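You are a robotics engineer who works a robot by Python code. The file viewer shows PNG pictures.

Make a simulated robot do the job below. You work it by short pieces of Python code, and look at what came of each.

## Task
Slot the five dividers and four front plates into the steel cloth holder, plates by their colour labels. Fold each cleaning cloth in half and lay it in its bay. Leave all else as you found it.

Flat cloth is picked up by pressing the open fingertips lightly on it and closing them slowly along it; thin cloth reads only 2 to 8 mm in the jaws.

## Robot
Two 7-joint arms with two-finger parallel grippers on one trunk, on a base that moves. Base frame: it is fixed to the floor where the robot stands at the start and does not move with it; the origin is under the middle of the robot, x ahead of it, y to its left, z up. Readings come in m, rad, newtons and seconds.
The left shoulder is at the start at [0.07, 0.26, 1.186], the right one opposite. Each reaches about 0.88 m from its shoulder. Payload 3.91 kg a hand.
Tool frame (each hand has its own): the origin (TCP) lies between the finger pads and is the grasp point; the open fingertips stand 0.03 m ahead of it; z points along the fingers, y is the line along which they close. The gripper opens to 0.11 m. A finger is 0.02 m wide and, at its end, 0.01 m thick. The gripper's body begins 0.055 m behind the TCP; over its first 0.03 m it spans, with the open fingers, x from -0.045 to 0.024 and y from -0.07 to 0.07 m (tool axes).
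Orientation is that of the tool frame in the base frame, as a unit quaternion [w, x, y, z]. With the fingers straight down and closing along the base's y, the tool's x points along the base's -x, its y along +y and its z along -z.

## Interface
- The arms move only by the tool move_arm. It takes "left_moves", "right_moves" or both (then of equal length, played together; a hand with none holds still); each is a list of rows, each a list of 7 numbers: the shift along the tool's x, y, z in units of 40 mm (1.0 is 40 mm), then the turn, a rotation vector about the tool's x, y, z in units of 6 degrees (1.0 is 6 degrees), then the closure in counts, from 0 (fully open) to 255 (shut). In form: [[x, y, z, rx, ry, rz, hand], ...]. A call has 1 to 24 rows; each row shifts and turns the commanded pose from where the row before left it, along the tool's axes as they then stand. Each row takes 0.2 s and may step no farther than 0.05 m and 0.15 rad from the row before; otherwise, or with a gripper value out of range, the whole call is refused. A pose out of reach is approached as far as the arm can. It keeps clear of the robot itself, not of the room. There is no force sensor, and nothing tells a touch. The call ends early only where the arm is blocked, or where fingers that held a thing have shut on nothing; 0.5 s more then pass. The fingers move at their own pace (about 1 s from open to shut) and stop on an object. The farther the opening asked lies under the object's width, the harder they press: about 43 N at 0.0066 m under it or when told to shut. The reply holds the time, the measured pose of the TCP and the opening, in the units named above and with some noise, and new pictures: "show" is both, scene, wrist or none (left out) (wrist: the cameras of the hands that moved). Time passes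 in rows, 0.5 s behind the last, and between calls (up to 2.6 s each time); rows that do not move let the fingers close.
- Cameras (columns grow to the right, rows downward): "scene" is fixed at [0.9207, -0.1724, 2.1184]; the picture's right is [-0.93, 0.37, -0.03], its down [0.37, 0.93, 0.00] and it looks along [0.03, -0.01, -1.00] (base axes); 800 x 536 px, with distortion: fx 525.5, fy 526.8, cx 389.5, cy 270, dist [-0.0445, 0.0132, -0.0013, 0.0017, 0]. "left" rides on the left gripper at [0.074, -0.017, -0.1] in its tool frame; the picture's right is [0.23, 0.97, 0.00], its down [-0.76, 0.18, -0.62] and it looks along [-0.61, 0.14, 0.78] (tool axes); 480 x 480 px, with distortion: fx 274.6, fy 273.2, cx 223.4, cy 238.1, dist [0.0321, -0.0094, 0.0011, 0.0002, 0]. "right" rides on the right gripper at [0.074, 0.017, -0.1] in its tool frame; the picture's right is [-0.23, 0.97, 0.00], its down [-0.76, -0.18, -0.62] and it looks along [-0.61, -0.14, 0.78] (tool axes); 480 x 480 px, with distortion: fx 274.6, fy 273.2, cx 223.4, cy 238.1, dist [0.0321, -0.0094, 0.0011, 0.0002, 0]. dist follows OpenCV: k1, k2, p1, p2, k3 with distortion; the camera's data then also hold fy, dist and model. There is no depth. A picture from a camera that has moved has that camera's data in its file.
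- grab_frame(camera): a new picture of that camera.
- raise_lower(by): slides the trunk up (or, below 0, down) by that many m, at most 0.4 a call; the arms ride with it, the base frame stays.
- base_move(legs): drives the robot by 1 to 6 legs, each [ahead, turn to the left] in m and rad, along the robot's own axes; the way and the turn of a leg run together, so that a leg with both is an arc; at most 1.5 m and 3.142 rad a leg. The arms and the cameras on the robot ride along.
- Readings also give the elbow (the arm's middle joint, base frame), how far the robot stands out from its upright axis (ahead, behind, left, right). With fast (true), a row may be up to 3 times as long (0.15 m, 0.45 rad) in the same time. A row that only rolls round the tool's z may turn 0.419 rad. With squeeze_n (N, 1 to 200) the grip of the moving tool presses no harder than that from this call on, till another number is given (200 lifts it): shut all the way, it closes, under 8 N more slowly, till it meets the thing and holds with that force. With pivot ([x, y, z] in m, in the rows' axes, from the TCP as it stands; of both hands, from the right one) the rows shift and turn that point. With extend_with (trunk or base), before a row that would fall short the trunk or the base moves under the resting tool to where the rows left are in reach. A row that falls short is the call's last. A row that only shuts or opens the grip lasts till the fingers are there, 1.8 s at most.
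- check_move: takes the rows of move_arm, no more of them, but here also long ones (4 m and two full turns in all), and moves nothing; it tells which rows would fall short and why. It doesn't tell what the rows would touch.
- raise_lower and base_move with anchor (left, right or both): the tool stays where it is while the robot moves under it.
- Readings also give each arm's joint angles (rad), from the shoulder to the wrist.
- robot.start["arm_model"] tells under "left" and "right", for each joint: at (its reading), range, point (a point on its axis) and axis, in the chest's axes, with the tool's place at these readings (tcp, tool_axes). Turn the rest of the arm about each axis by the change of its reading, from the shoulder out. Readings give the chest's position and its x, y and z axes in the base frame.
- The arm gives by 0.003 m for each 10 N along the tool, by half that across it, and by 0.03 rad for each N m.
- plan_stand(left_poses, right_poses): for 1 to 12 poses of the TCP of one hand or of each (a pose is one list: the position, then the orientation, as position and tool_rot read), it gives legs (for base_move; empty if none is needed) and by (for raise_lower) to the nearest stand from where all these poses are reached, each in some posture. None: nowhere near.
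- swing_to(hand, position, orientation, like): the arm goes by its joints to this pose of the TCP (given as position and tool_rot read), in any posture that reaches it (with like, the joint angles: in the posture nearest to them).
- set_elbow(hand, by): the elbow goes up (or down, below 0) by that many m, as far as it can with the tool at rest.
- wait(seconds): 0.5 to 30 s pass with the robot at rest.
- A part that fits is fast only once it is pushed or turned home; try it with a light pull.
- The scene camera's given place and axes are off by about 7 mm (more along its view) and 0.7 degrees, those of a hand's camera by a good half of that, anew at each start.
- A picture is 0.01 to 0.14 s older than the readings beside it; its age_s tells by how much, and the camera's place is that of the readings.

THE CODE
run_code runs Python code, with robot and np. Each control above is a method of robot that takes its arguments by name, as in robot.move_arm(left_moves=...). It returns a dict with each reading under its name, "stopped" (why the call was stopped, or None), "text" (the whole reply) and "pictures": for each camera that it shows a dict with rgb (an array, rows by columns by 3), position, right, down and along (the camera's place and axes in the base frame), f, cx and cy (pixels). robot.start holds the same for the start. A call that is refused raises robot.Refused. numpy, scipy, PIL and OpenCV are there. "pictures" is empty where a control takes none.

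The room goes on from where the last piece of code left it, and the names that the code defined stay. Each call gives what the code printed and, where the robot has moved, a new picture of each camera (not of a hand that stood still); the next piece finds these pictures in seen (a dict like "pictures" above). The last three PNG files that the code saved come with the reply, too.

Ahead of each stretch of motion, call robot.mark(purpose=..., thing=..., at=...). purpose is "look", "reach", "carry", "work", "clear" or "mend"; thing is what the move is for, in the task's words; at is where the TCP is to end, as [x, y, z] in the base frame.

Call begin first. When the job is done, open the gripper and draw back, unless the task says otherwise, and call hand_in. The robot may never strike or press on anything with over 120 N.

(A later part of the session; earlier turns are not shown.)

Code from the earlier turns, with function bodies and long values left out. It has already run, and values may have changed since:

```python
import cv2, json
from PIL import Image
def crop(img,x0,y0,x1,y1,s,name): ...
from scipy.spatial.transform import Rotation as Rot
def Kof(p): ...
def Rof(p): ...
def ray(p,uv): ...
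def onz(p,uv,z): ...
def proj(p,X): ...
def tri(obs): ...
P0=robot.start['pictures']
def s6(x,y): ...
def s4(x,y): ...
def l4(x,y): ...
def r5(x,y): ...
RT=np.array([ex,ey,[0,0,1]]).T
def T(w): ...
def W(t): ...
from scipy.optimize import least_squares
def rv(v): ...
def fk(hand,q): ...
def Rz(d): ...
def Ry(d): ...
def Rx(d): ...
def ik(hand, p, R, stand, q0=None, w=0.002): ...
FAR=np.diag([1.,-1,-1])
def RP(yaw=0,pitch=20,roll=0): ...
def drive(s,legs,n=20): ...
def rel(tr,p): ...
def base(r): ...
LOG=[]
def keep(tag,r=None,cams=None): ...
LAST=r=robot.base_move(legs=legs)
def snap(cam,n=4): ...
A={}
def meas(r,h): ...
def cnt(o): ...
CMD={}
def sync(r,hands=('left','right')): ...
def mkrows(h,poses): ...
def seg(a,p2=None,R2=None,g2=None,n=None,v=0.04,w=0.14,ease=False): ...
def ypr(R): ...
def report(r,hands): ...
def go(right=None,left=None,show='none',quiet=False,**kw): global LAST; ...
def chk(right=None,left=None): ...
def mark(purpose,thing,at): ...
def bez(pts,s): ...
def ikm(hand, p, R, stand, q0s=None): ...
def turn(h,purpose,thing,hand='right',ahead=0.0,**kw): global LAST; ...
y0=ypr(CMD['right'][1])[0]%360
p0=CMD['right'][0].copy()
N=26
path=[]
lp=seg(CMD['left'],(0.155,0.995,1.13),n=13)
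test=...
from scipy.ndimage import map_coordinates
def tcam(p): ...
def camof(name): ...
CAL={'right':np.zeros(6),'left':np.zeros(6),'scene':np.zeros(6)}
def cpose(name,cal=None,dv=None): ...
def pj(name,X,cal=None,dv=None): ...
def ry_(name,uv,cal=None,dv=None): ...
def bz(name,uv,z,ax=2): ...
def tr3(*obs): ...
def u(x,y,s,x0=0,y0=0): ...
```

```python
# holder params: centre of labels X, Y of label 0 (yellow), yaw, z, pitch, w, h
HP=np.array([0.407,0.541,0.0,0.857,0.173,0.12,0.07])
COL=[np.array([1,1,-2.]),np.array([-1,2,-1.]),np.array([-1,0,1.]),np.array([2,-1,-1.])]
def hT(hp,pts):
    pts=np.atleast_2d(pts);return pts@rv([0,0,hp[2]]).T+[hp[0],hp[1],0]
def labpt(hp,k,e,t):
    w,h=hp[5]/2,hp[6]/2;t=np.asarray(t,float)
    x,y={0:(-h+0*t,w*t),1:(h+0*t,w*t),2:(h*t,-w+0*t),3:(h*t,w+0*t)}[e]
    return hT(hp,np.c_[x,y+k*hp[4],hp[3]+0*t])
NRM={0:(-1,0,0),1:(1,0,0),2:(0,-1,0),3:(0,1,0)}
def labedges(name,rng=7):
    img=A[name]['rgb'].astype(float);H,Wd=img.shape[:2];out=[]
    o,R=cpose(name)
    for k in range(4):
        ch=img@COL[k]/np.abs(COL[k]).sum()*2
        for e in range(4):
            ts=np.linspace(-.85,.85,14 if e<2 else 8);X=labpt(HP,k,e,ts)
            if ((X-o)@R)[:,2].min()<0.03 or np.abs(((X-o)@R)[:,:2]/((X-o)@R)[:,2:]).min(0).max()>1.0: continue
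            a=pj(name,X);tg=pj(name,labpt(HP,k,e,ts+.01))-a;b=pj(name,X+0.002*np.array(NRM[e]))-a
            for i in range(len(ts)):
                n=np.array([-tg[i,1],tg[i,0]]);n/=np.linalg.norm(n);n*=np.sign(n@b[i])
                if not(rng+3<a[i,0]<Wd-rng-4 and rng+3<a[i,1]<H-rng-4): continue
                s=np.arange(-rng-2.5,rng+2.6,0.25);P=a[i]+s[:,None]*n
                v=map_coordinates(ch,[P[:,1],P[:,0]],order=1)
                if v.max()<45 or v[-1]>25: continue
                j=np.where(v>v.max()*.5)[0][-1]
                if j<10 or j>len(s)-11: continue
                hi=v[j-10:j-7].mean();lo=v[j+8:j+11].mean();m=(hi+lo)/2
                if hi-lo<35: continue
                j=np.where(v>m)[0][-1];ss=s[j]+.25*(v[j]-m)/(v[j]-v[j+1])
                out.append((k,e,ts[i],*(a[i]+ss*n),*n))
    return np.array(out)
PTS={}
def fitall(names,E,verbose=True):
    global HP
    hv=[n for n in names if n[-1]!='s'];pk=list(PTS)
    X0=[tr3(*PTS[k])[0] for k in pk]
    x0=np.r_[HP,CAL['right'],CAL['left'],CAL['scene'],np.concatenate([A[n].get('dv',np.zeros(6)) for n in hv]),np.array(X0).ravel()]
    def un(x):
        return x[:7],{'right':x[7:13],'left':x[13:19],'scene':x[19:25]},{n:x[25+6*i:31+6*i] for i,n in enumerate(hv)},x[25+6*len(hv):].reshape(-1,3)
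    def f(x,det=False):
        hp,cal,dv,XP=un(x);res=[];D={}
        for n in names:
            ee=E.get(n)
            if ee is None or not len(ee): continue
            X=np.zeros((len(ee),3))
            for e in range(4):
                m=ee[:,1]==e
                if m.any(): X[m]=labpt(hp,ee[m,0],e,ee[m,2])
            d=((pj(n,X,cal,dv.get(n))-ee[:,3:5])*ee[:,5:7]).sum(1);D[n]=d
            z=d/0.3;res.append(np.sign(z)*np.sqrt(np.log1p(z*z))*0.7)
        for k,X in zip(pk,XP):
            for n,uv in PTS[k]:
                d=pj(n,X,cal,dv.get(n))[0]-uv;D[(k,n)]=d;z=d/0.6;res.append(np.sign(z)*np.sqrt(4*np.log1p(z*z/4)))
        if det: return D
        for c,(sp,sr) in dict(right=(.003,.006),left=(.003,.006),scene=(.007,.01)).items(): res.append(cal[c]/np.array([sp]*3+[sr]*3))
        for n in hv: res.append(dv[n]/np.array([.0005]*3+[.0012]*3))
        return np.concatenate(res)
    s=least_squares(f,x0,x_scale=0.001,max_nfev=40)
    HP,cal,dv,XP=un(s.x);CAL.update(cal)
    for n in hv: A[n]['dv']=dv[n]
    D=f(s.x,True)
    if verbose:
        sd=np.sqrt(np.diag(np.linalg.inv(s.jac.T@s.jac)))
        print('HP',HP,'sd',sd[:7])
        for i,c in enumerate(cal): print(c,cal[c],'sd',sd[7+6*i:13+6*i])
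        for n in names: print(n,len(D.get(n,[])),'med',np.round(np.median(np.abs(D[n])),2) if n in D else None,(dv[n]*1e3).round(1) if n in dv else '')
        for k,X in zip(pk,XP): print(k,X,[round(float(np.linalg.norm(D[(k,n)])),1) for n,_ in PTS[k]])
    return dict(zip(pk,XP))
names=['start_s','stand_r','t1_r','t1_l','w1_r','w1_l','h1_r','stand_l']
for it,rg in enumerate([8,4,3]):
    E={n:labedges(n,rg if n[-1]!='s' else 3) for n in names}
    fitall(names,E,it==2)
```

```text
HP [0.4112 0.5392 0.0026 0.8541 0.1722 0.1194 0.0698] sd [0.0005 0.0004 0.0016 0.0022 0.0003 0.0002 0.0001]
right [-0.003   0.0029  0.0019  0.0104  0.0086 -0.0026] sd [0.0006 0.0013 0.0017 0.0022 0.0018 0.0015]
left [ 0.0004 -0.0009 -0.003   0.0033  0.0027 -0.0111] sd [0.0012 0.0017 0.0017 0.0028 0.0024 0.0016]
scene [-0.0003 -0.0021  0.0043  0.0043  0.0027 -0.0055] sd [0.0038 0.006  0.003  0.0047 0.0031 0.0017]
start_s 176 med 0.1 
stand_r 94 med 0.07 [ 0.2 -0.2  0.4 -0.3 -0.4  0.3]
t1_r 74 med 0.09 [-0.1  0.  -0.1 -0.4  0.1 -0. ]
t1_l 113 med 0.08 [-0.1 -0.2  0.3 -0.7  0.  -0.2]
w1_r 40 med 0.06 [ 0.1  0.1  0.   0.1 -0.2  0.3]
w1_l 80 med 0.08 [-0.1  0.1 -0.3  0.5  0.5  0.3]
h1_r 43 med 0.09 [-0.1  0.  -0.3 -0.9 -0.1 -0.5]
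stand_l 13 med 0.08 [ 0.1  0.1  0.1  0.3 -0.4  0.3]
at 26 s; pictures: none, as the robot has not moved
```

```python
def clothcorner(name,uv,col,R=9):
    # corner of a colour blob: intersect two fitted edge lines
    img=A[name]['rgb'].astype(float);ch=img@COL[col]/np.abs(COL[col]).sum()*2
    x0,y0=int(round(uv[0])),int(round(uv[1]));sub=ch[y0-R:y0+R+1,x0-R:x0+R+1]
    up=cv2.resize(sub,None,fx=8,fy=8,interpolation=cv2.INTER_CUBIC);th=(np.percentile(up,95)+np.percentile(up,30))/2
    cs,_=cv2.findContours((up>th).astype(np.uint8),cv2.RETR_LIST,cv2.CHAIN_APPROX_NONE)
    c=max(cs,key=len)[:,0].astype(float);c=c[(c.min(1)>1)&(c.max(1)<len(up)-2)]
    c=(c+.5)/8-.5+[x0-R,y0-R];yy,xx=np.where(up>th);m=np.array([xx.mean(),yy.mean()])/8+[x0-R,y0-R]
    d=np.array(uv)-m;d/=np.linalg.norm(d);tip=c[np.argmax(c@d)];side=(c-tip)@np.array([-d[1],d[0]]);dist=np.linalg.norm(c-tip,axis=1)
    M=np.zeros((2,2));b=np.zeros(2)
    for sg in(1,-1):
        q=c[(side*sg>0)&(dist>1.5)&(dist<R-1)];mu=q.mean(0);n=np.linalg.svd(q-mu)[2][1];M+=np.outer(n,n);b+=n*(n@mu)
    return np.linalg.solve(M,b)
cc=dict(gBR=((203,307),1),gBL=((104,307),1),gFL=((104,409),1),rBL=((221,306),3),rBR=((322,311),3),yBL=((336,309),0),yFL=((335,413),0),rFR=((317,414),3),bBR=((563,314),2),bFR=((555,418),2))
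vis=dict(gBR=['stand_r','t1_l'],gBL=['t1_l','w1_l'],gFL=['stand_l','w1_l'],rBL=['stand_r','t1_l'],rBR=['t1_r'],yBL=['t1_r'],yFL=['d1_r'],rFR=['d1_r'],bBR=['start_l'],bFR=['start_l'])
for k,(uv,col) in cc.items():
    s=clothcorner('start_s',uv,col,6);X=bz('start_s',s,0.852)[0];PTS[k]=[('start_s',s)]
    for n in vis[k]:
        a=pj(n,X)[0];c=clothcorner(n,a,col);c=clothcorner(n,c,col);PTS[k].append((n,c))
PTS['gp1']=[('start_s',s6(1071,492)),('start_r',r5(978,622)),('start_l',l4(60,425))]
PTS['gp2']=[('start_s',s6(1105,148)),('start_r',r5(417,520))]
PTS['bp1']=[('start_s',s6(1071,565)),('start_r',r5(1105,637)),('start_l',l4(173,485))]
PTS['bp2']=[('start_s',s6(1069,910)),('start_l',l4(565,690))]
PTS['yp2']=[('start_s',s6(912,908)),('start_l',l4(497,798))]
names=['start_s','stand_r','t1_r','t1_l','w1_r','w1_l','h1_r','stand_l','d1_r','start_r','start_l']
XP=fitall(names,E)
crop(A['t1_r']['rgb'],0,130,200,320,7,'a.png')
crop(A['w1_r']['rgb'],90,160,200,290,10,'b.png')
crop(A['w1_r']['rgb'],310,70,440,230,8,'c.png')
```

```text
HP [0.4113 0.5393 0.0034 0.8536 0.1723 0.1194 0.0698] sd [0.0004 0.0003 0.0011 0.0019 0.0002 0.0002 0.0001]
right [-0.0029  0.0026  0.0021  0.0104  0.0088 -0.0032] sd [0.0006 0.0012 0.0015 0.0022 0.0016 0.0012]
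left [ 0.0004 -0.0012 -0.0029  0.0034  0.0035 -0.0116] sd [0.001  0.0015 0.0015 0.0026 0.002  0.0014]
scene [-0.0012 -0.0027  0.004   0.004   0.0034 -0.0063] sd [0.0029 0.0048 0.0024 0.0038 0.0023 0.001 ]
start_s 176 med 0.1 
stand_r 94 med 0.08 [ 0.2 -0.1  0.4 -0.2 -0.4  0.4]
t1_r 74 med 0.09 [ 0.  -0.  -0.1 -0.5 -0.1 -0.1]
t1_l 113 med 0.07 [-0.1 -0.2  0.3 -0.7 -0.1 -0.2]
w1_r 40 med 0.06 [ 0.1  0.1 -0.   0.2 -0.2  0.3]
w1_l 80 med 0.08 [-0.2  0.1 -0.2  0.4  0.5  0.4]
h1_r 43 med 0.1 [-0.1  0.1 -0.3 -0.7 -0.1 -0.6]
stand_l 13 med 0.07 [ 0.1  0.2  0.   0.3 -0.3  0.3]
d1_r 0 med None [-0.  -0.1 -0.  -0.1  0.  -0.1]
start_r 0 med None [-0.1 -0.   0.   0.   0.2  0.1]
start_l 0 med None [-0.  -0.  -0.  -0.1  0.  -0. ]
gBR [0.2779 0.8903 0.8536] [0.1, 0.2, 0.2]
gBL [0.274  1.1397 0.8553] [0.2, 0.0, 0.1]
gFL [0.0214 1.1396 0.8554] [0.2, 0.2, 0.2]
rBL [0.2814 0.8464 0.8514] [0.3, 0.1, 0.1]
rBR [0.273  0.5957 0.8556] [0.1, 0.0]
yBL [0.2776 0.5621 0.8523] [0.0, 0.0]
yFL [0.025  0.5645 0.8495] [0.4, 0.1]
rFR [0.0209 0.6068 0.8509] [0.1, 0.0]
bBR [0.2735 0.0189 0.8556] [0.1, 0.1]
bFR [0.0217 0.0331 0.8526] [0.1, 0.1]
gp1 [0.4879 0.0484 0.9083] [0.5, 0.0, 0.2]
gp2 [0.6187 0.0375 0.9095] [0.5, 0.2]
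bp1 [0.4573 0.0487 0.908 ] [0.8, 0.0, 0.3]
bp2 [0.3282 0.0477 0.9084] [0.1, 0.1]
yp2 [0.3282 0.1075 0.9083] [0.0, 0.0]
at 26 s; pictures: a.png, b.png, c.png
```

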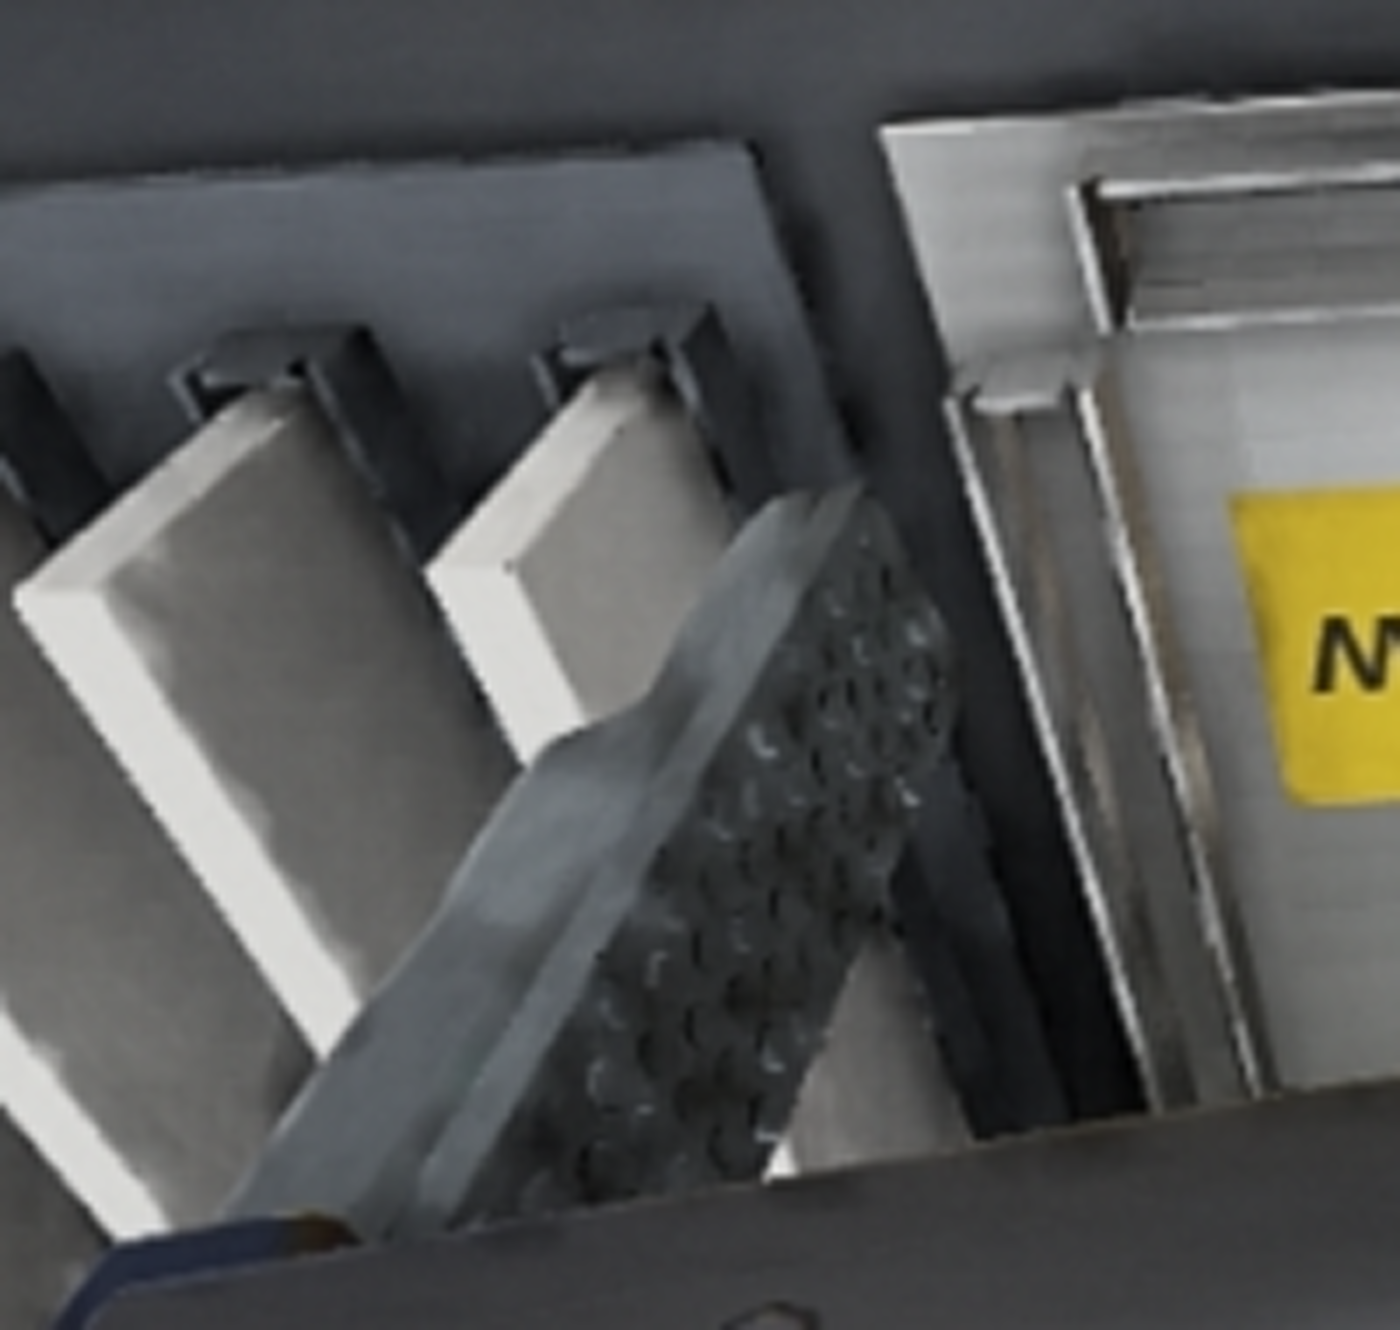

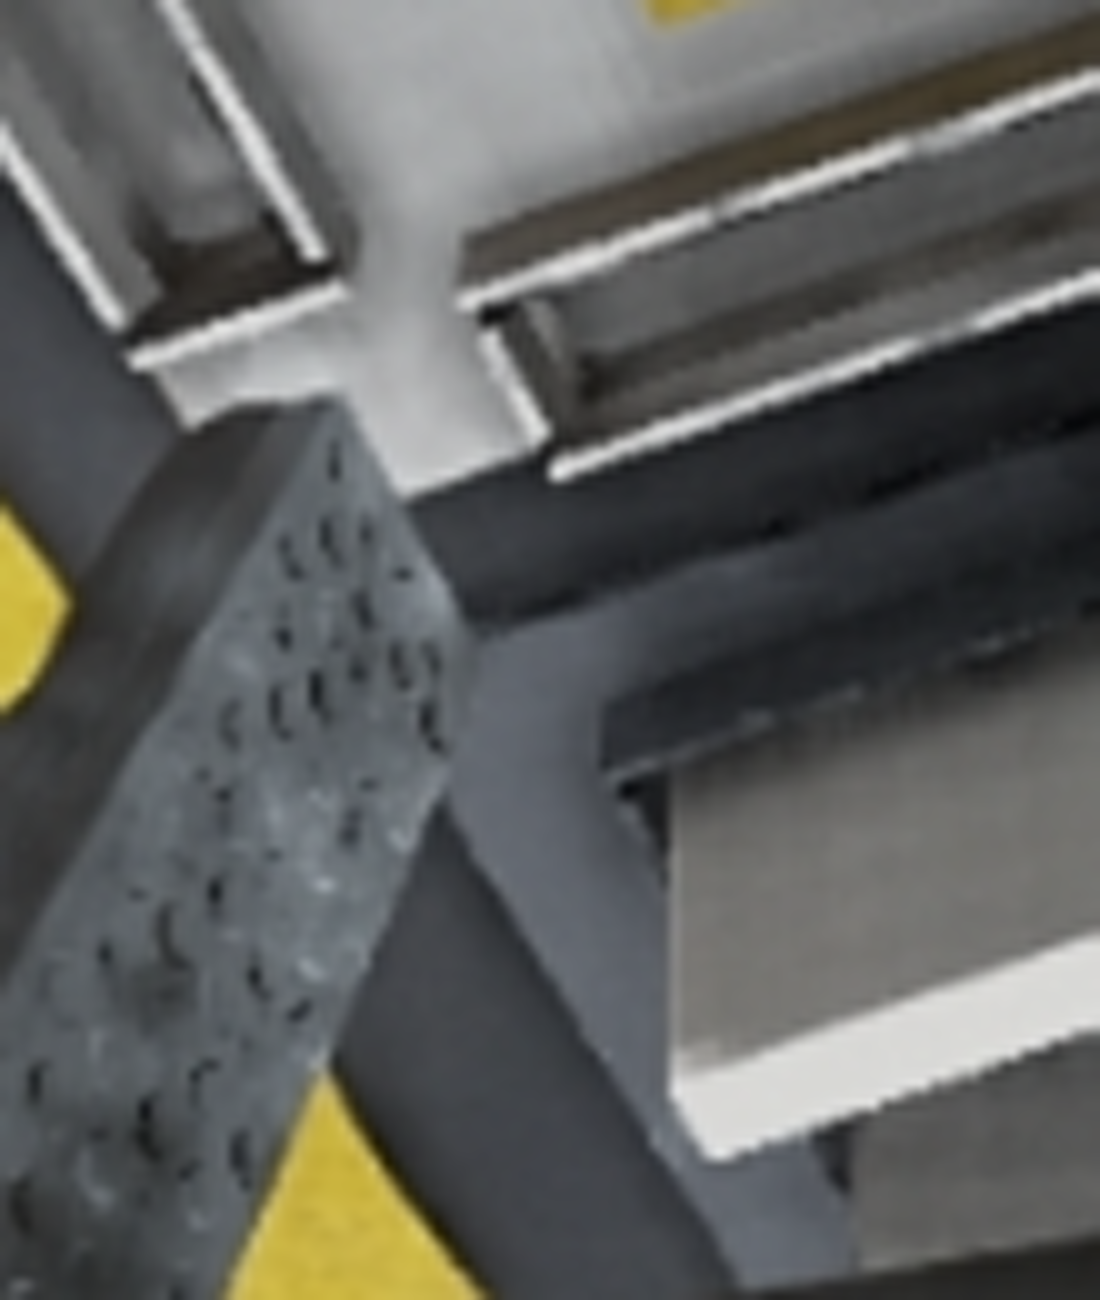

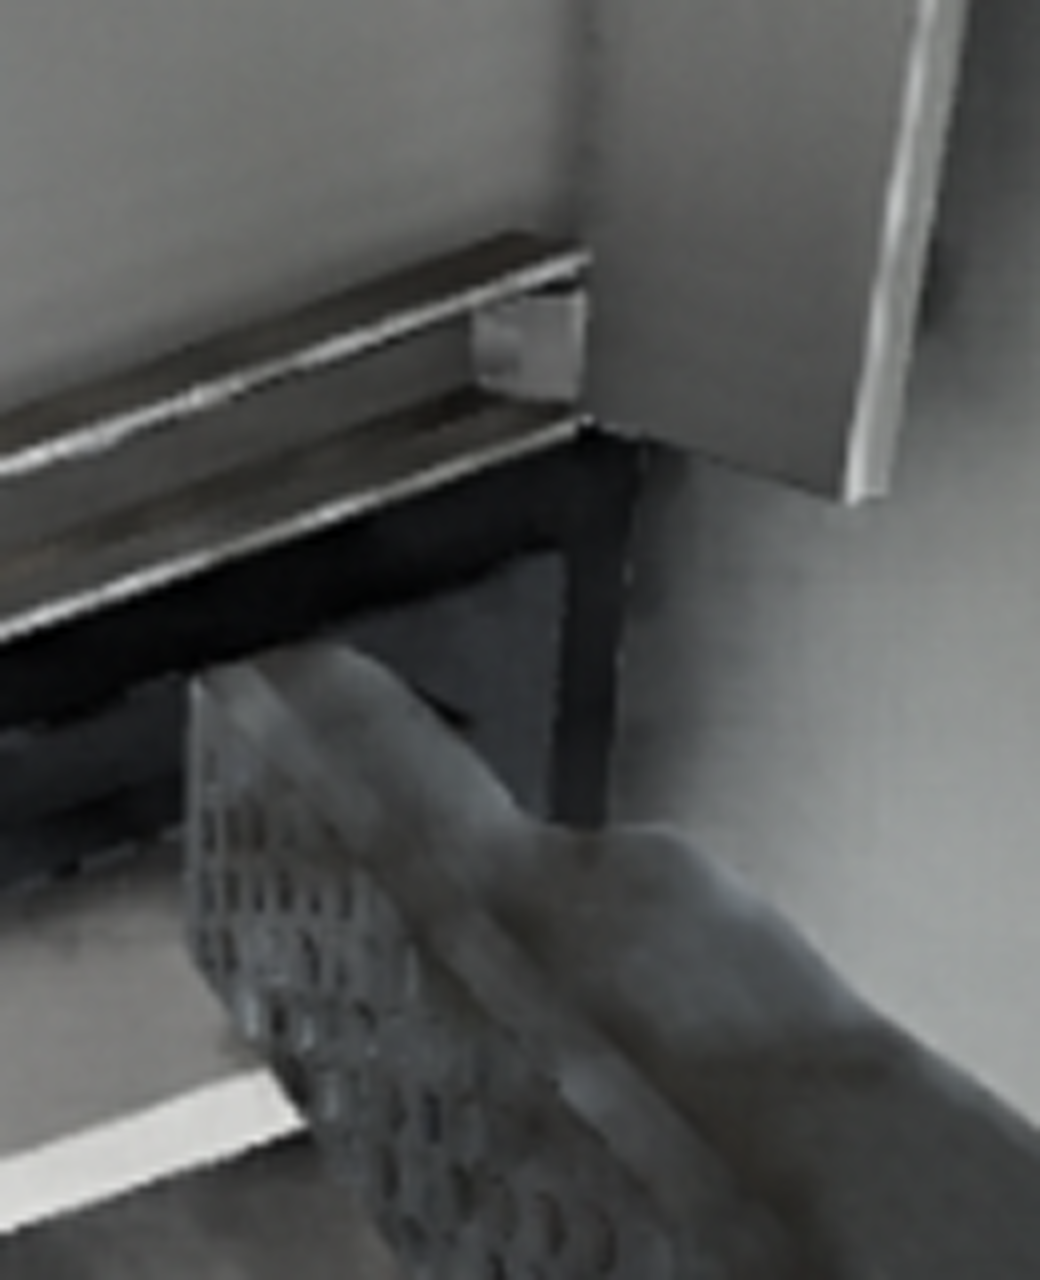

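```python
ta=lambda x,y:u(x,y,7,0,130);wb=lambda x,y:u(x,y,10,90,160);wc=lambda x,y:u(x,y,8,310,70)
print('g5 front, right rail end',tr3(('t1_r',ta(950,400)),('w1_r',wb(550,472))))
print('g5 front, left rail end',tr3(('t1_r',ta(1082,392)),('w1_r',wb(458,305))))
print('g5 front end wall R',tr3(('t1_r',ta(975,404)),('w1_r',wb(540,438))))
print('g5 front end wall L',tr3(('t1_r',ta(1058,400)),('w1_r',wb(487,335))))
print('g5 back, left rail end',tr3(('h1_r',u(354,58,3)),('w1_r',wc(590,257))))
print('g5 back, right rail end',tr3(('h1_r',u(426,37,3)),('w1_r',wc(590,420))))
print('fy end wall front',tr3(('t1_r',ta(1071,188)),('w1_r',wb(130,362))))
print('fy end wall back',tr3(('t1_r',ta(1108,330)),('w1_r',wb(345,288))))
print('fy front rail end',tr3(('t1_r',ta(1098,190)),('w1_r',wb(120,325))))
print('fy back rail end',tr3(('t1_r',ta(1128,326)),('w1_r',wb(320,257))))
print('d1 top front right',tr3(('t1_r',ta(425,568)),('w1_r',wb(712,1162))))
print('d1 top front left',tr3(('t1_r',ta(509,566)),('w1_r',wb(673,1088))))
print('rack rail left end',tr3(('t1_r',ta(668,338)),('w1_r',wb(608,780))))
print('rack rail left foot',tr3(('t1_r',ta(715,305)),('w1_r',wb(605,708))))
print('g5 left rail foot',bz('w1_r',wb(465,238),0.8536),bz('w1_r',wc(515,231),0.8536))
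print('back wall foot',bz('w1_r',wc(575,150),0.8536),'top',bz('w1_r',wc(848,500),0.634,0),bz('w1_r',wc(848,500),0.442,1))
print('d1 back',bz('start_s',[s6(172,175),s6(167,868)],0.916))
def toolcam(h):
    p={'right':([0.074,0.017,-0.1]),'left':([0.074,-0.017,-0.1])}[h]
    r=robot.start;tp,tR=meas(r,h);o,R=tcam(r['pictures'][h]);o=tR.T@(o-tp);R=tR.T@R
    return o,R
for h in('right','left'):
    o,R=toolcam(h);print(h,o,R.T)
    A['tool_'+h[0]]=dict(P0[h]);A['tool_'+h[0]]['tc']=(o,R)
print('tip -y',bz('tool_r',wb(338,397),-0.055,1),bz('tool_r',ta(863,482),-0.055,1),'tip +y',bz('tool_r',wc(192,675),0.055,1))
print(bz('tool_r',[wb(338,397),wc(192,675),u(557,562,3),u(792,508,3)],0.03))
```

```text
g5 front, right rail end (array([0.3479, 0.4424, 0.8691]), [0.08, 0.08])
g5 front, left rail end (array([0.3477, 0.4636, 0.8692]), [0.09, 0.1])
g5 front end wall R (array([0.3487, 0.4464, 0.8692]), [0.12, 0.12])
g5 front end wall L (array([0.3489, 0.4595, 0.8691]), [0.05, 0.06])
g5 back, left rail end (array([0.6191, 0.4646, 0.8688]), [0.26, 0.19])
g5 back, right rail end (array([0.6194, 0.4435, 0.8696]), [1.57, 1.12])
fy end wall front (array([0.3149, 0.4694, 0.8695]), [0.08, 0.08])
fy end wall back (array([0.338 , 0.4693, 0.8685]), [0.22, 0.24])
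fy front rail end (array([0.3157, 0.473 , 0.8686]), [0.11, 0.12])
fy back rail end (array([0.3373, 0.473 , 0.8687]), [0.11, 0.12])
d1 top front right (array([0.3421, 0.3861, 0.922 ]), [0.25, 0.2])
d1 top front left (array([0.3425, 0.3972, 0.9219]), [0.26, 0.22])
rack rail left end (array([0.3358, 0.4011, 0.8665]), [0.0, 0.0])
rack rail left foot (array([0.3362, 0.4038, 0.8542]), [0.25, 0.22])
g5 left rail foot [[0.3478 0.4645 0.8536]] [[0.6192 0.4656 0.8536]]
back wall foot [[0.6269 0.4731 0.8536]] top [[0.634  0.4356 0.8996]] [[0.624  0.442  0.9112]]
d1 back [[0.6032 0.3924 0.916 ]
 [0.3405 0.3915 0.916 ]]
right [ 0.0735  0.0176 -0.1007] [[-0.2264  0.974   0.0015]
 [-0.7618 -0.1761 -0.6234]
 [-0.607  -0.1422  0.7819]]
left [ 0.0732 -0.0169 -0.1006] [[ 0.2273  0.9738  0.0002]
 [-0.762   0.178  -0.6226]
 [-0.6064  0.1414  0.7825]]
tip -y [[ 0.0091 -0.055   0.0306]] [[ 0.0097 -0.055   0.0305]] tip +y [[0.0111 0.055  0.0282]]
[[ 0.0094 -0.0547  0.03  ]
 [ 0.0103  0.0556  0.03  ]
 [ 0.0092 -0.0198  0.03  ]
 [ 0.0101  0.0216  0.03  ]]
at 26 s; pictures: none, as the robot has not moved
```

```python
def ortho(name,x0,x1,y0,y1,z,res=0.0005):
    xs=np.arange(x1,x0,-res);ys=np.arange(y1,y0,-res);XX,YY=np.meshgrid(xs,ys,indexing='ij')
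    P=np.c_[XX.ravel(),YY.ravel(),np.full(XX.size,z)];uv=pj(name,P)
    o,R=cpose(name);c=(P-o)@R;bad=(c[:,2]<0.02)|(np.abs(c[:,:2]/c[:,2:]).max(1)>1.3);uv[bad]=-10
    uv=uv.astype(np.float32).reshape(*XX.shape,2)
    return cv2.remap(A[name]['rgb'],uv[...,0],uv[...,1],cv2.INTER_CUBIC),xs,ys
def bright_runs(name,x,y0,y1,z,th=180,ch=None):
    im,xs,ys=ortho(name,x-0.004,x+0.004,y0,y1,z,0.0001);v=im.astype(float).mean(0);v=v.mean(1) if ch is None else v@ch
    b=(v>th).astype(int);d=np.diff(np.r_[0,b,0]);s=np.where(d==1)[0];e=np.where(d==-1)[0]-1
    return [(round((ys[a]+ys[c])/2,4),round(ys[a]-ys[c],4)) for a,c in zip(s,e) if c-a>30]
for x in(0.40,0.42,0.45,0.5,0.55,0.58): print(x,np.array(bright_runs('h1_r',x,0.2,0.42,0.922,185)).tolist())
for x in(0.36,0.45,0.58): print('scene',x,np.array(bright_runs('start_s',x,0.14,0.42,0.922,150)).tolist())
im,xs,ys=ortho('start_s',0.3,0.64,0.0,0.45,0.922,0.0002)
for y in(0.392,0.336,0.28,0.224,0.168):
    j=np.argmin(abs(ys-y));v=im[:,j-10:j+10].astype(float).mean((1,2));k=np.where(v>125)[0];print(y,xs[k[0]].round(4),xs[k[-1]].round(4),((xs[k[0]]+xs[k[-1]])/2).round(4))
```

```text
0.4 [[0.3914, 0.0125], [0.2801, 0.0113], [0.2244, 0.0111]]
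0.42 [[0.3915, 0.0124], [0.2802, 0.0113], [0.225, 0.0106]]
0.45 [[0.3917, 0.0122], [0.3348, 0.0081], [0.2803, 0.0113], [0.2257, 0.0088]]
0.5 [[0.392, 0.012], [0.3365, 0.011], [0.2806, 0.0113], [0.2271, 0.0058]]
0.55 [[0.3925, 0.011], [0.3383, 0.0033], [0.3329, 0.0036], [0.2805, 0.0105]]
0.58 [[0.3922, 0.012]]
scene 0.36 [[0.3925, 0.0115], [0.3358, 0.0119], [0.2801, 0.012], [0.2235, 0.0111], [0.1684, 0.0126]]
scene 0.45 [[0.3925, 0.0116], [0.3363, 0.0118], [0.2808, 0.0116], [0.2242, 0.0113], [0.1679, 0.0113]]
scene 0.58 [[0.3932, 0.0113], [0.337, 0.0117], [0.2807, 0.0127], [0.2248, 0.0099], [0.1691, 0.0111]]
0.392 0.6018 0.3414 0.4716
0.336 0.6024 0.3416 0.472
0.28 0.6026 0.3422 0.4724
0.224 0.6022 0.3422 0.4722
0.168 0.6026 0.342 0.4723
at 26 s; pictures: none, as the robot has not moved
```

```python
def go(right=None,left=None,show='none',quiet=False,**kw):
    global LAST
    d={h:v for h,v in(('right',right),('left',left)) if v is not None}
    n=max(len(v) for v in d.values())
    d={h:list(v)+[v[-1]]*(n-len(v)) for h,v in d.items()}
    for i in range(0,n,24):
        a={h+'_moves':mkrows(h,v[i:i+24]) for h,v in d.items()}
        if show!='none' and i+24>=n: a['show']=show
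        r=robot.move_arm(**a,**kw);LAST=r
        for h,v in d.items(): CMD[h]=[np.array(v[i:i+24][-1][0]),v[i:i+24][-1][1].copy(),v[i:i+24][-1][2]]
        extra=[l for l in r['text'].split('\n') if l.split(':')[0] not in robot.start and 'joints allow' not in l]
        if extra: print('EXTRA',extra)
        if r['stopped'] or any('short' in l for l in extra):
            report(r,d.keys());raise RuntimeError('STOPPED %s'%r['stopped'])
    if not quiet: report(r,d.keys())
    return r
YW=0.2
DY=[0.3919,0.3361,0.2802,0.2242,0.1683]
G=np.array([0.469,DY[0],0.912])
mark('reach','first divider',G)
a=seg(CMD['right'],G+[0,0,0.05],RP(YW),n=2);a+=seg(a[-1],G+[0,0,0.012],n=2);a+=seg(a[-1],G,n=1)
r=go(right=a)
A['pre1_r']=snap('right')
r=go(right=seg(CMD['right'],g2=255.,n=1))
A['g1_r']=snap('right')
crop(A['pre1_r']['rgb'],60,0,420,320,3,'a.png');crop(A['g1_r']['rgb'],60,0,420,320,3,'b.png')
```

```text
right p [0.4692 0.3922 0.9123] ypr [ 0.19 20.09 -0.16] open 0.0402 err mm [0.2 0.3 0.3] deg [-0.16 -0.09 -0.  ] q [1.874, 0.99, -2.121, 1.876, -1.058, -0.225, -0.572] elb [0.24 0.22 1.24]
t 27.7 stopped None chest z 1.1855
right p [0.4693 0.3922 0.9122] ypr [ 0.1  20.11 -0.14] open 0.0116 err mm [0.3 0.3 0.2] deg [-0.14 -0.11 -0.1 ] q [1.874, 0.988, -2.121, 1.876, -1.058, -0.227, -0.572] elb [0.24 0.22 1.24]
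t 28.4 stopped None chest z 1.1855
at 28 s; pictures: scene, right, a.png, b.png
```

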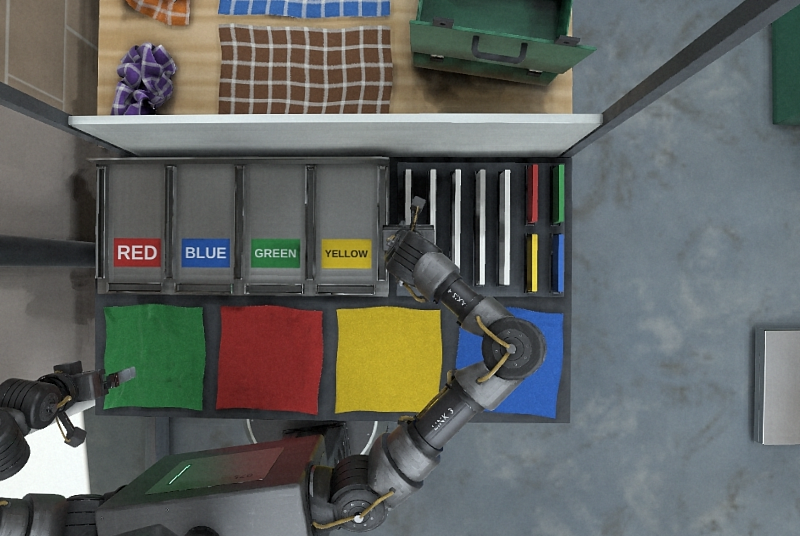

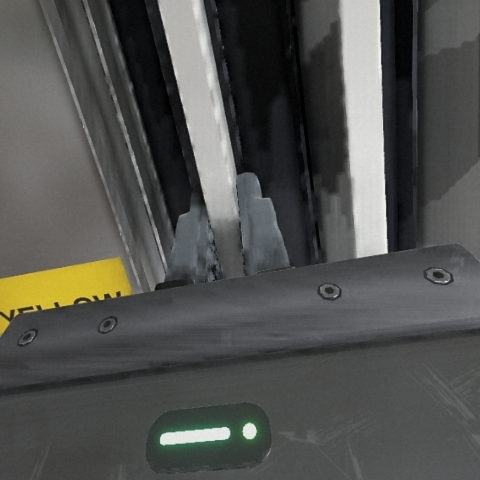

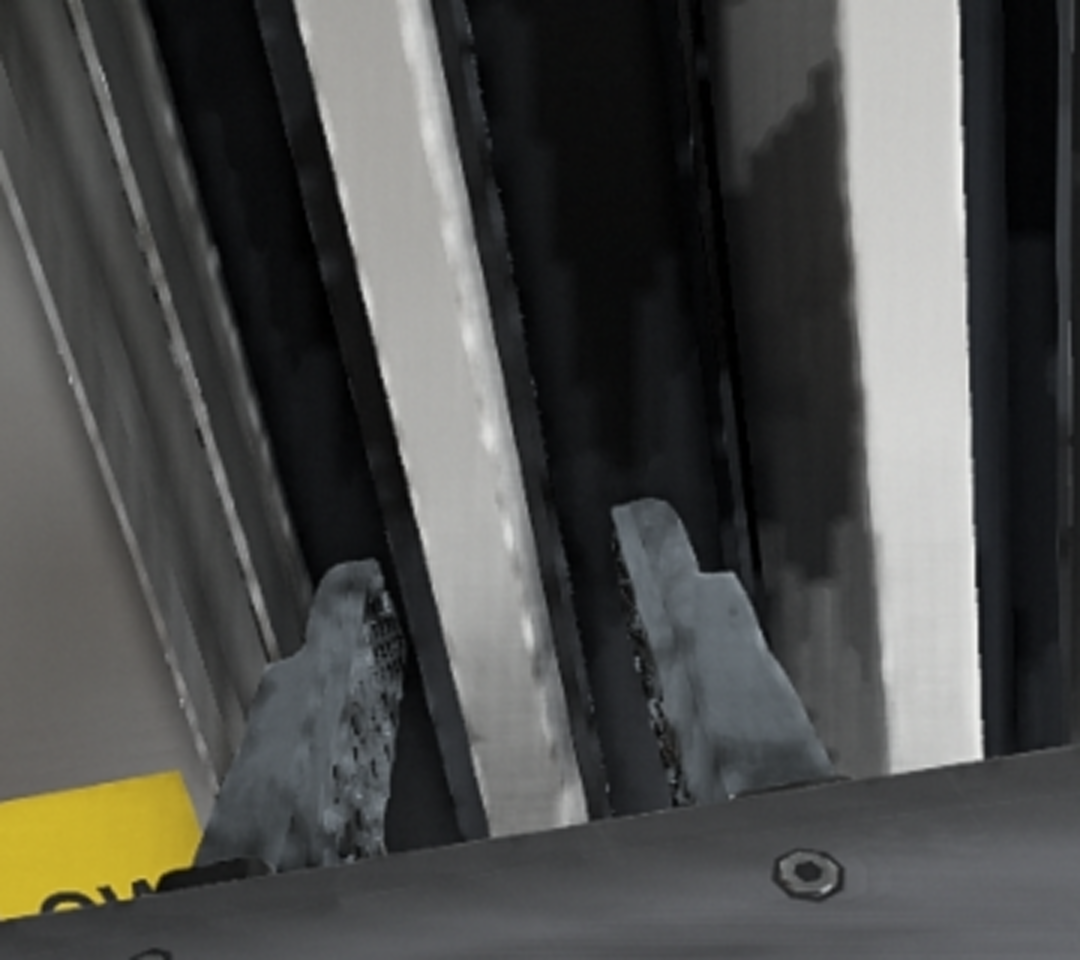

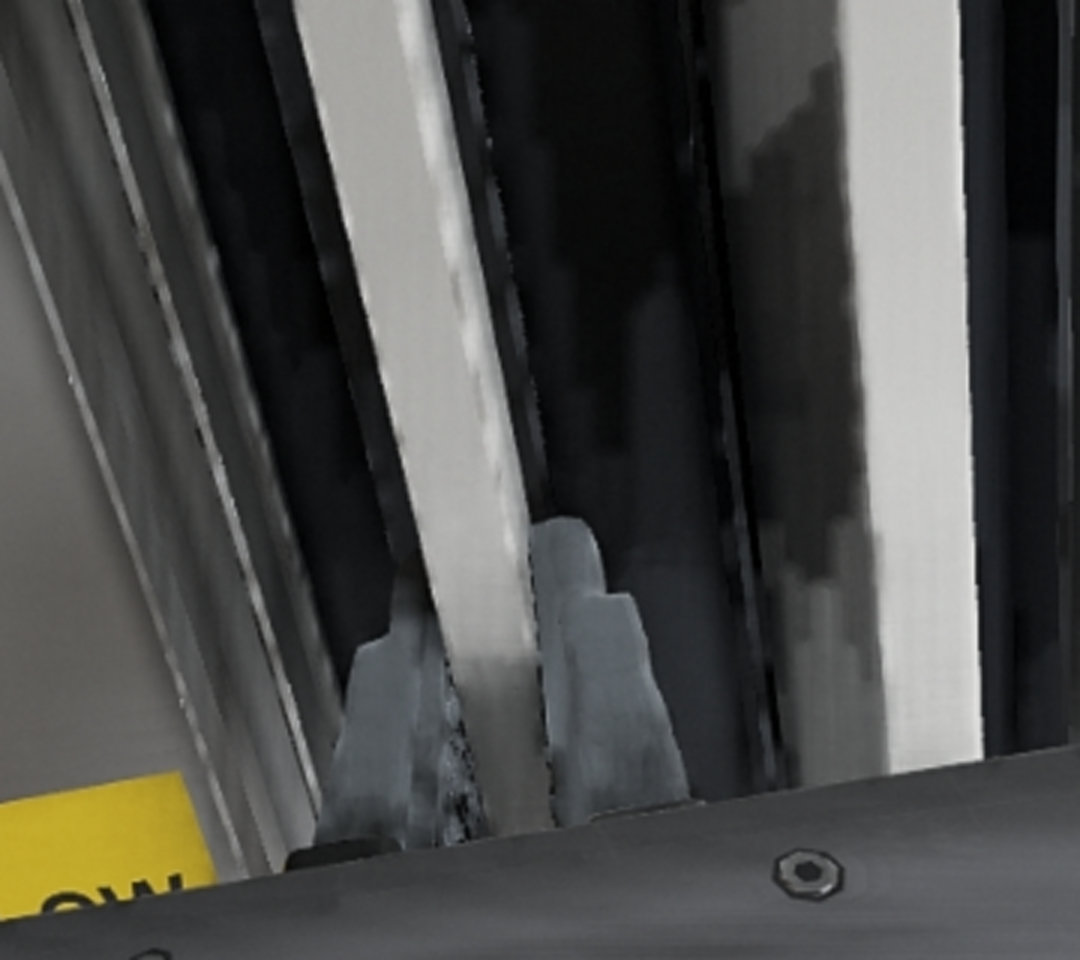

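```python
def sock(k): return hT(HP,[0.0719,HP[4]*(k-0.5),0])[0]
def fslot(k): return hT(HP,[-0.0850,HP[4]*k,0])[0]
print([sock(k) for k in range(5)],[fslot(k) for k in range(4)])
def curve(a,ctrl,R2=None,g2=None,v=0.04,w=0.13,r0=0.0,r1=1.0,g0=0.0,g1=1.0,n=None,ease=True):
    # Bezier path from pose a; rotation runs over [r0,r1] of the way, the grip over [g0,g1]
    p,R,g=a;R2=R if R2 is None else R2;g2=g if g2 is None else g2
    ss=np.linspace(0,1,201);P=np.array([bez([p]+list(ctrl),s) for s in ss]);Lc=np.r_[0,np.cumsum(np.linalg.norm(np.diff(P,axis=0),axis=1))]
    d=Rot.from_matrix(R.T@R2).as_rotvec();Lt=max(Lc[-1],1e-9)
    nn=n or max(1,int(np.ceil(Lt/v)))
    while True:
        t=np.arange(1,nn+1)/nn
        if ease and nn>2: t=0.5*t+0.5*(t*t*(3-2*t))
        fr=np.clip((t-r0)/(r1-r0),0,1);fg=np.clip((t-g0)/(g1-g0),0,1)
        if n or (np.diff(np.r_[0,t]).max()*Lt<=min(0.049,v*1.22) and np.diff(np.r_[0,fr]).max()*np.linalg.norm(d)<=min(0.148,w*1.13)): break
        nn+=1
    return [[np.array([np.interp(x*Lt,Lc,P[:,i]) for i in range(3)]),R@rv(d*f),g+(g2-g)*h] for x,f,h in zip(t,fr,fg)]
a=seg(CMD['right'],G+[0,0,0.03],n=2)
a+=curve(a[-1],[G+[0,0,0.08],(0.43,0.50,0.99),(0.38,0.65,0.99)],RP(-25),r0=0.3)
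chk(right=a)
mark('carry','first divider',a[-1][0])
r=go(right=a)
A['c1_r']=snap('right')
r=turn(51,'carry','first divider')
A['c2_r']=snap('right');A['c2_l']=snap('left')
```

```text
[array([0.4835, 0.4534, 0.    ]), array([0.483 , 0.6257, 0.    ]), array([0.4824, 0.798 , 0.    ]), array([0.4818, 0.9703, 0.    ]), array([0.4812, 1.1426, 0.    ])] [array([0.3264, 0.539 , 0.    ]), array([0.3258, 0.7113, 0.    ]), array([0.3252, 0.8836, 0.    ]), array([0.3246, 1.0559, 0.    ])]
every row is in reach
right p [0.3804 0.6508 0.9901] ypr [-24.78  19.91  -0.13] open 0.0116 err mm [0.4 0.8 0.1] deg [-0.08  0.14  0.22] q [2.103, 0.182, -2.114, 2.063, -1.211, 0.033, 0.805] elb [0.31 0.49 1.36]
t 31.6 stopped None chest z 1.1851
base [-0.1354  0.7222 51.1916  1.1851] None []
left p [-0.1012  1.1205  1.1298] ypr [-128.77    0.06   -0.1 ] open 0.11 err mm [0. 0. 0.] deg [0. 0. 0.] q [2.618, 0.604, -2.037, 2.475, -1.004, 0.656, -2.852] elb [-0.34  1.2   1.46]
right p [0.2964 1.0136 0.9907] ypr [17.14 19.89 -0.01] open 0.0116 err mm [0. 0. 0.] deg [0. 0. 0.] q [2.105, 0.183, -2.114, 2.065, -1.211, 0.033, 0.805] elb [0.35 0.85 1.36]
t 34.1 stopped None chest z 1.1851
at 34 s; pictures: scene, right, left
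```

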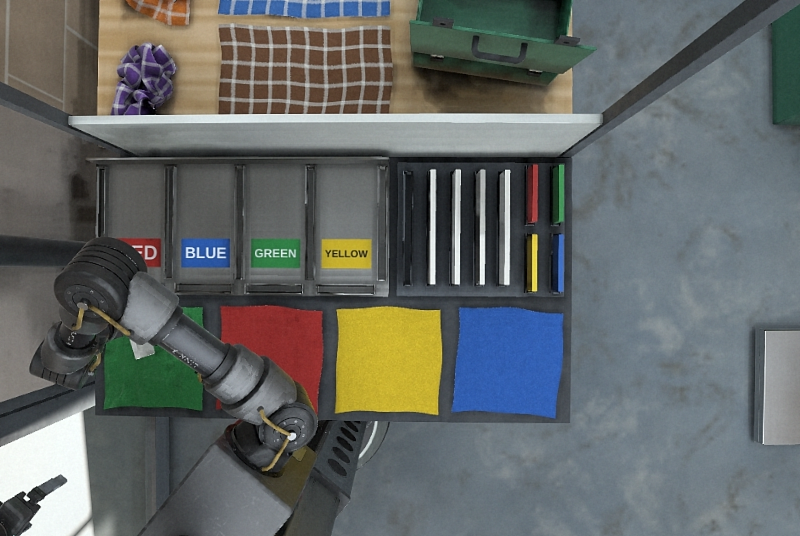

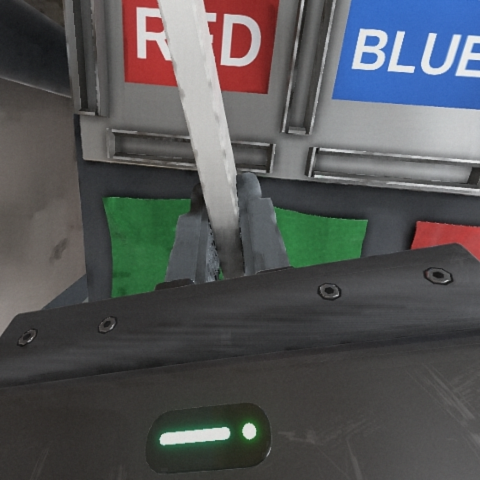

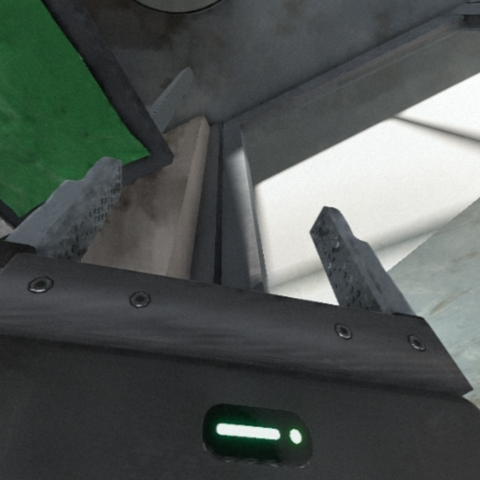

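```python
names+=['c1_r','c2_r','g1_r']
for n in names[-3:]: E[n]=labedges(n,3)
_p=PTS;XP=fitall(names,E,False);print(HP,CAL['right'],[ (n,(A[n]['dv']*1e3).round(1),len(E[n])) for n in names[-3:]])
def rimlines():
    Ls=[]
    for k in range(5):
        y=HP[4]*(k-.5)
        for s in(-1,1):
            Ls.append(hT(HP,[[0.0719-0.1357,y+s*0.0106,0.869],[0.0719+0.1357,y+s*0.0106,0.869]]))
            Ls.append(hT(HP,[[0.0719+s*0.1347,y-0.0066,0.869],[0.0719+s*0.1347,y+0.0066,0.869]]))
    for k in range(4):
        y=HP[4]*k
        for s in(-1,1):
            Ls.append(hT(HP,[[-0.085+s*0.0107,y-0.066,0.869],[-0.085+s*0.0107,y+0.066,0.869]]))
            Ls.append(hT(HP,[[-0.085-0.0116,y+s*0.0696,0.869],[-0.085+0.0116,y+s*0.0696,0.869]]))
    return Ls
def boxlines(c,R,h):
    import itertools
    V=[np.array(s) for s in itertools.product((-1,1),repeat=3)];return [np.array([c+R@(a*h),c+R@(b*h)]) for i,a in enumerate(V) for b in V[i+1:] if abs(a-b).sum()==2]
def overlay(name,sets,fn,box=(0,0,480,320),s=3,dv=None):
    x0,y0,x1,y1=box;im=cv2.resize(A[name]['rgb'][y0:y1,x0:x1],None,fx=s,fy=s,interpolation=cv2.INTER_CUBIC);o,R=cpose(name)
    for Ls,col in sets:
        for l in Ls:
            X=l[0]+np.linspace(0,1,max(3,int(np.linalg.norm(l[1]-l[0])/0.003)))[:,None]*(l[1]-l[0]);c=(X-o)@R;ok=(c[:,2]>0.02)&(np.abs(c[:,:2]/c[:,2:]).max(1)<1.1)
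            if not ok.any(): continue
            for q in (pj(name,X[ok],dv=dv)-[x0,y0]+.5)*s-.5: cv2.circle(im,(int(q[0]*16),int(q[1]*16)),16,col,-1,cv2.LINE_AA,4)
    Image.fromarray(im).save(fn)
def toolpose(name):
    o,R=A[name].get('tc') or tcam(A[name]);oc,Rc=A['tool_'+name[-1]]['tc'];Rt=R@Rc.T;return o-Rt@oc,Rt
# divider in the tool frame
Rg=RP(YW);HELD=(Rg.T@(np.array([0.472,DY[0],0.888])-G),Rg.T@Rz(YW),np.array([0.13,0.006,0.034]))
def heldlines(p,R): return boxlines(p+R@HELD[0],R@HELD[1],HELD[2])
print(toolpose('c2_r')[0],CMD['right'][0])
overlay('c2_r',[(rimlines(),(255,0,255)),(heldlines(*CMD['right'][:2]),(0,255,255))],'a.png',dv=np.zeros(6))
overlay('c1_r',[(rimlines(),(255,0,255))],'b.png',dv=np.zeros(6))
d=np.abs(A['c2_r']['rgb'].astype(int)-A['g1_r']['rgb']);Image.fromarray(cv2.resize(np.dstack([A['c2_r']['rgb'].mean(2),A['g1_r']['rgb'].mean(2),A['g1_r']['rgb'].mean(2)]).astype(np.uint8)[:300,120:320],None,fx=4,fy=4)).save('c.png')
```

```text
[0.4114 0.5393 0.004  0.8529 0.1723 0.1195 0.0698] [-0.0032  0.0028  0.0024  0.0122  0.01   -0.0033] [('c1_r', array([-0.1, -0.1,  0.1, -0.6,  0.1,  0.1]), 87), ('c2_r', array([ 0.2,  0.1,  0.3,  0. , -0.4, -0.1]), 42), ('g1_r', array([-0.1,  0.1,  0.1,  0.1,  0.1,  0.1]), 14)]
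[0.2962 1.0139 0.9906] [0.2964 1.0136 0.9907]
at 34 s; pictures: a.png, b.png, c.png
```

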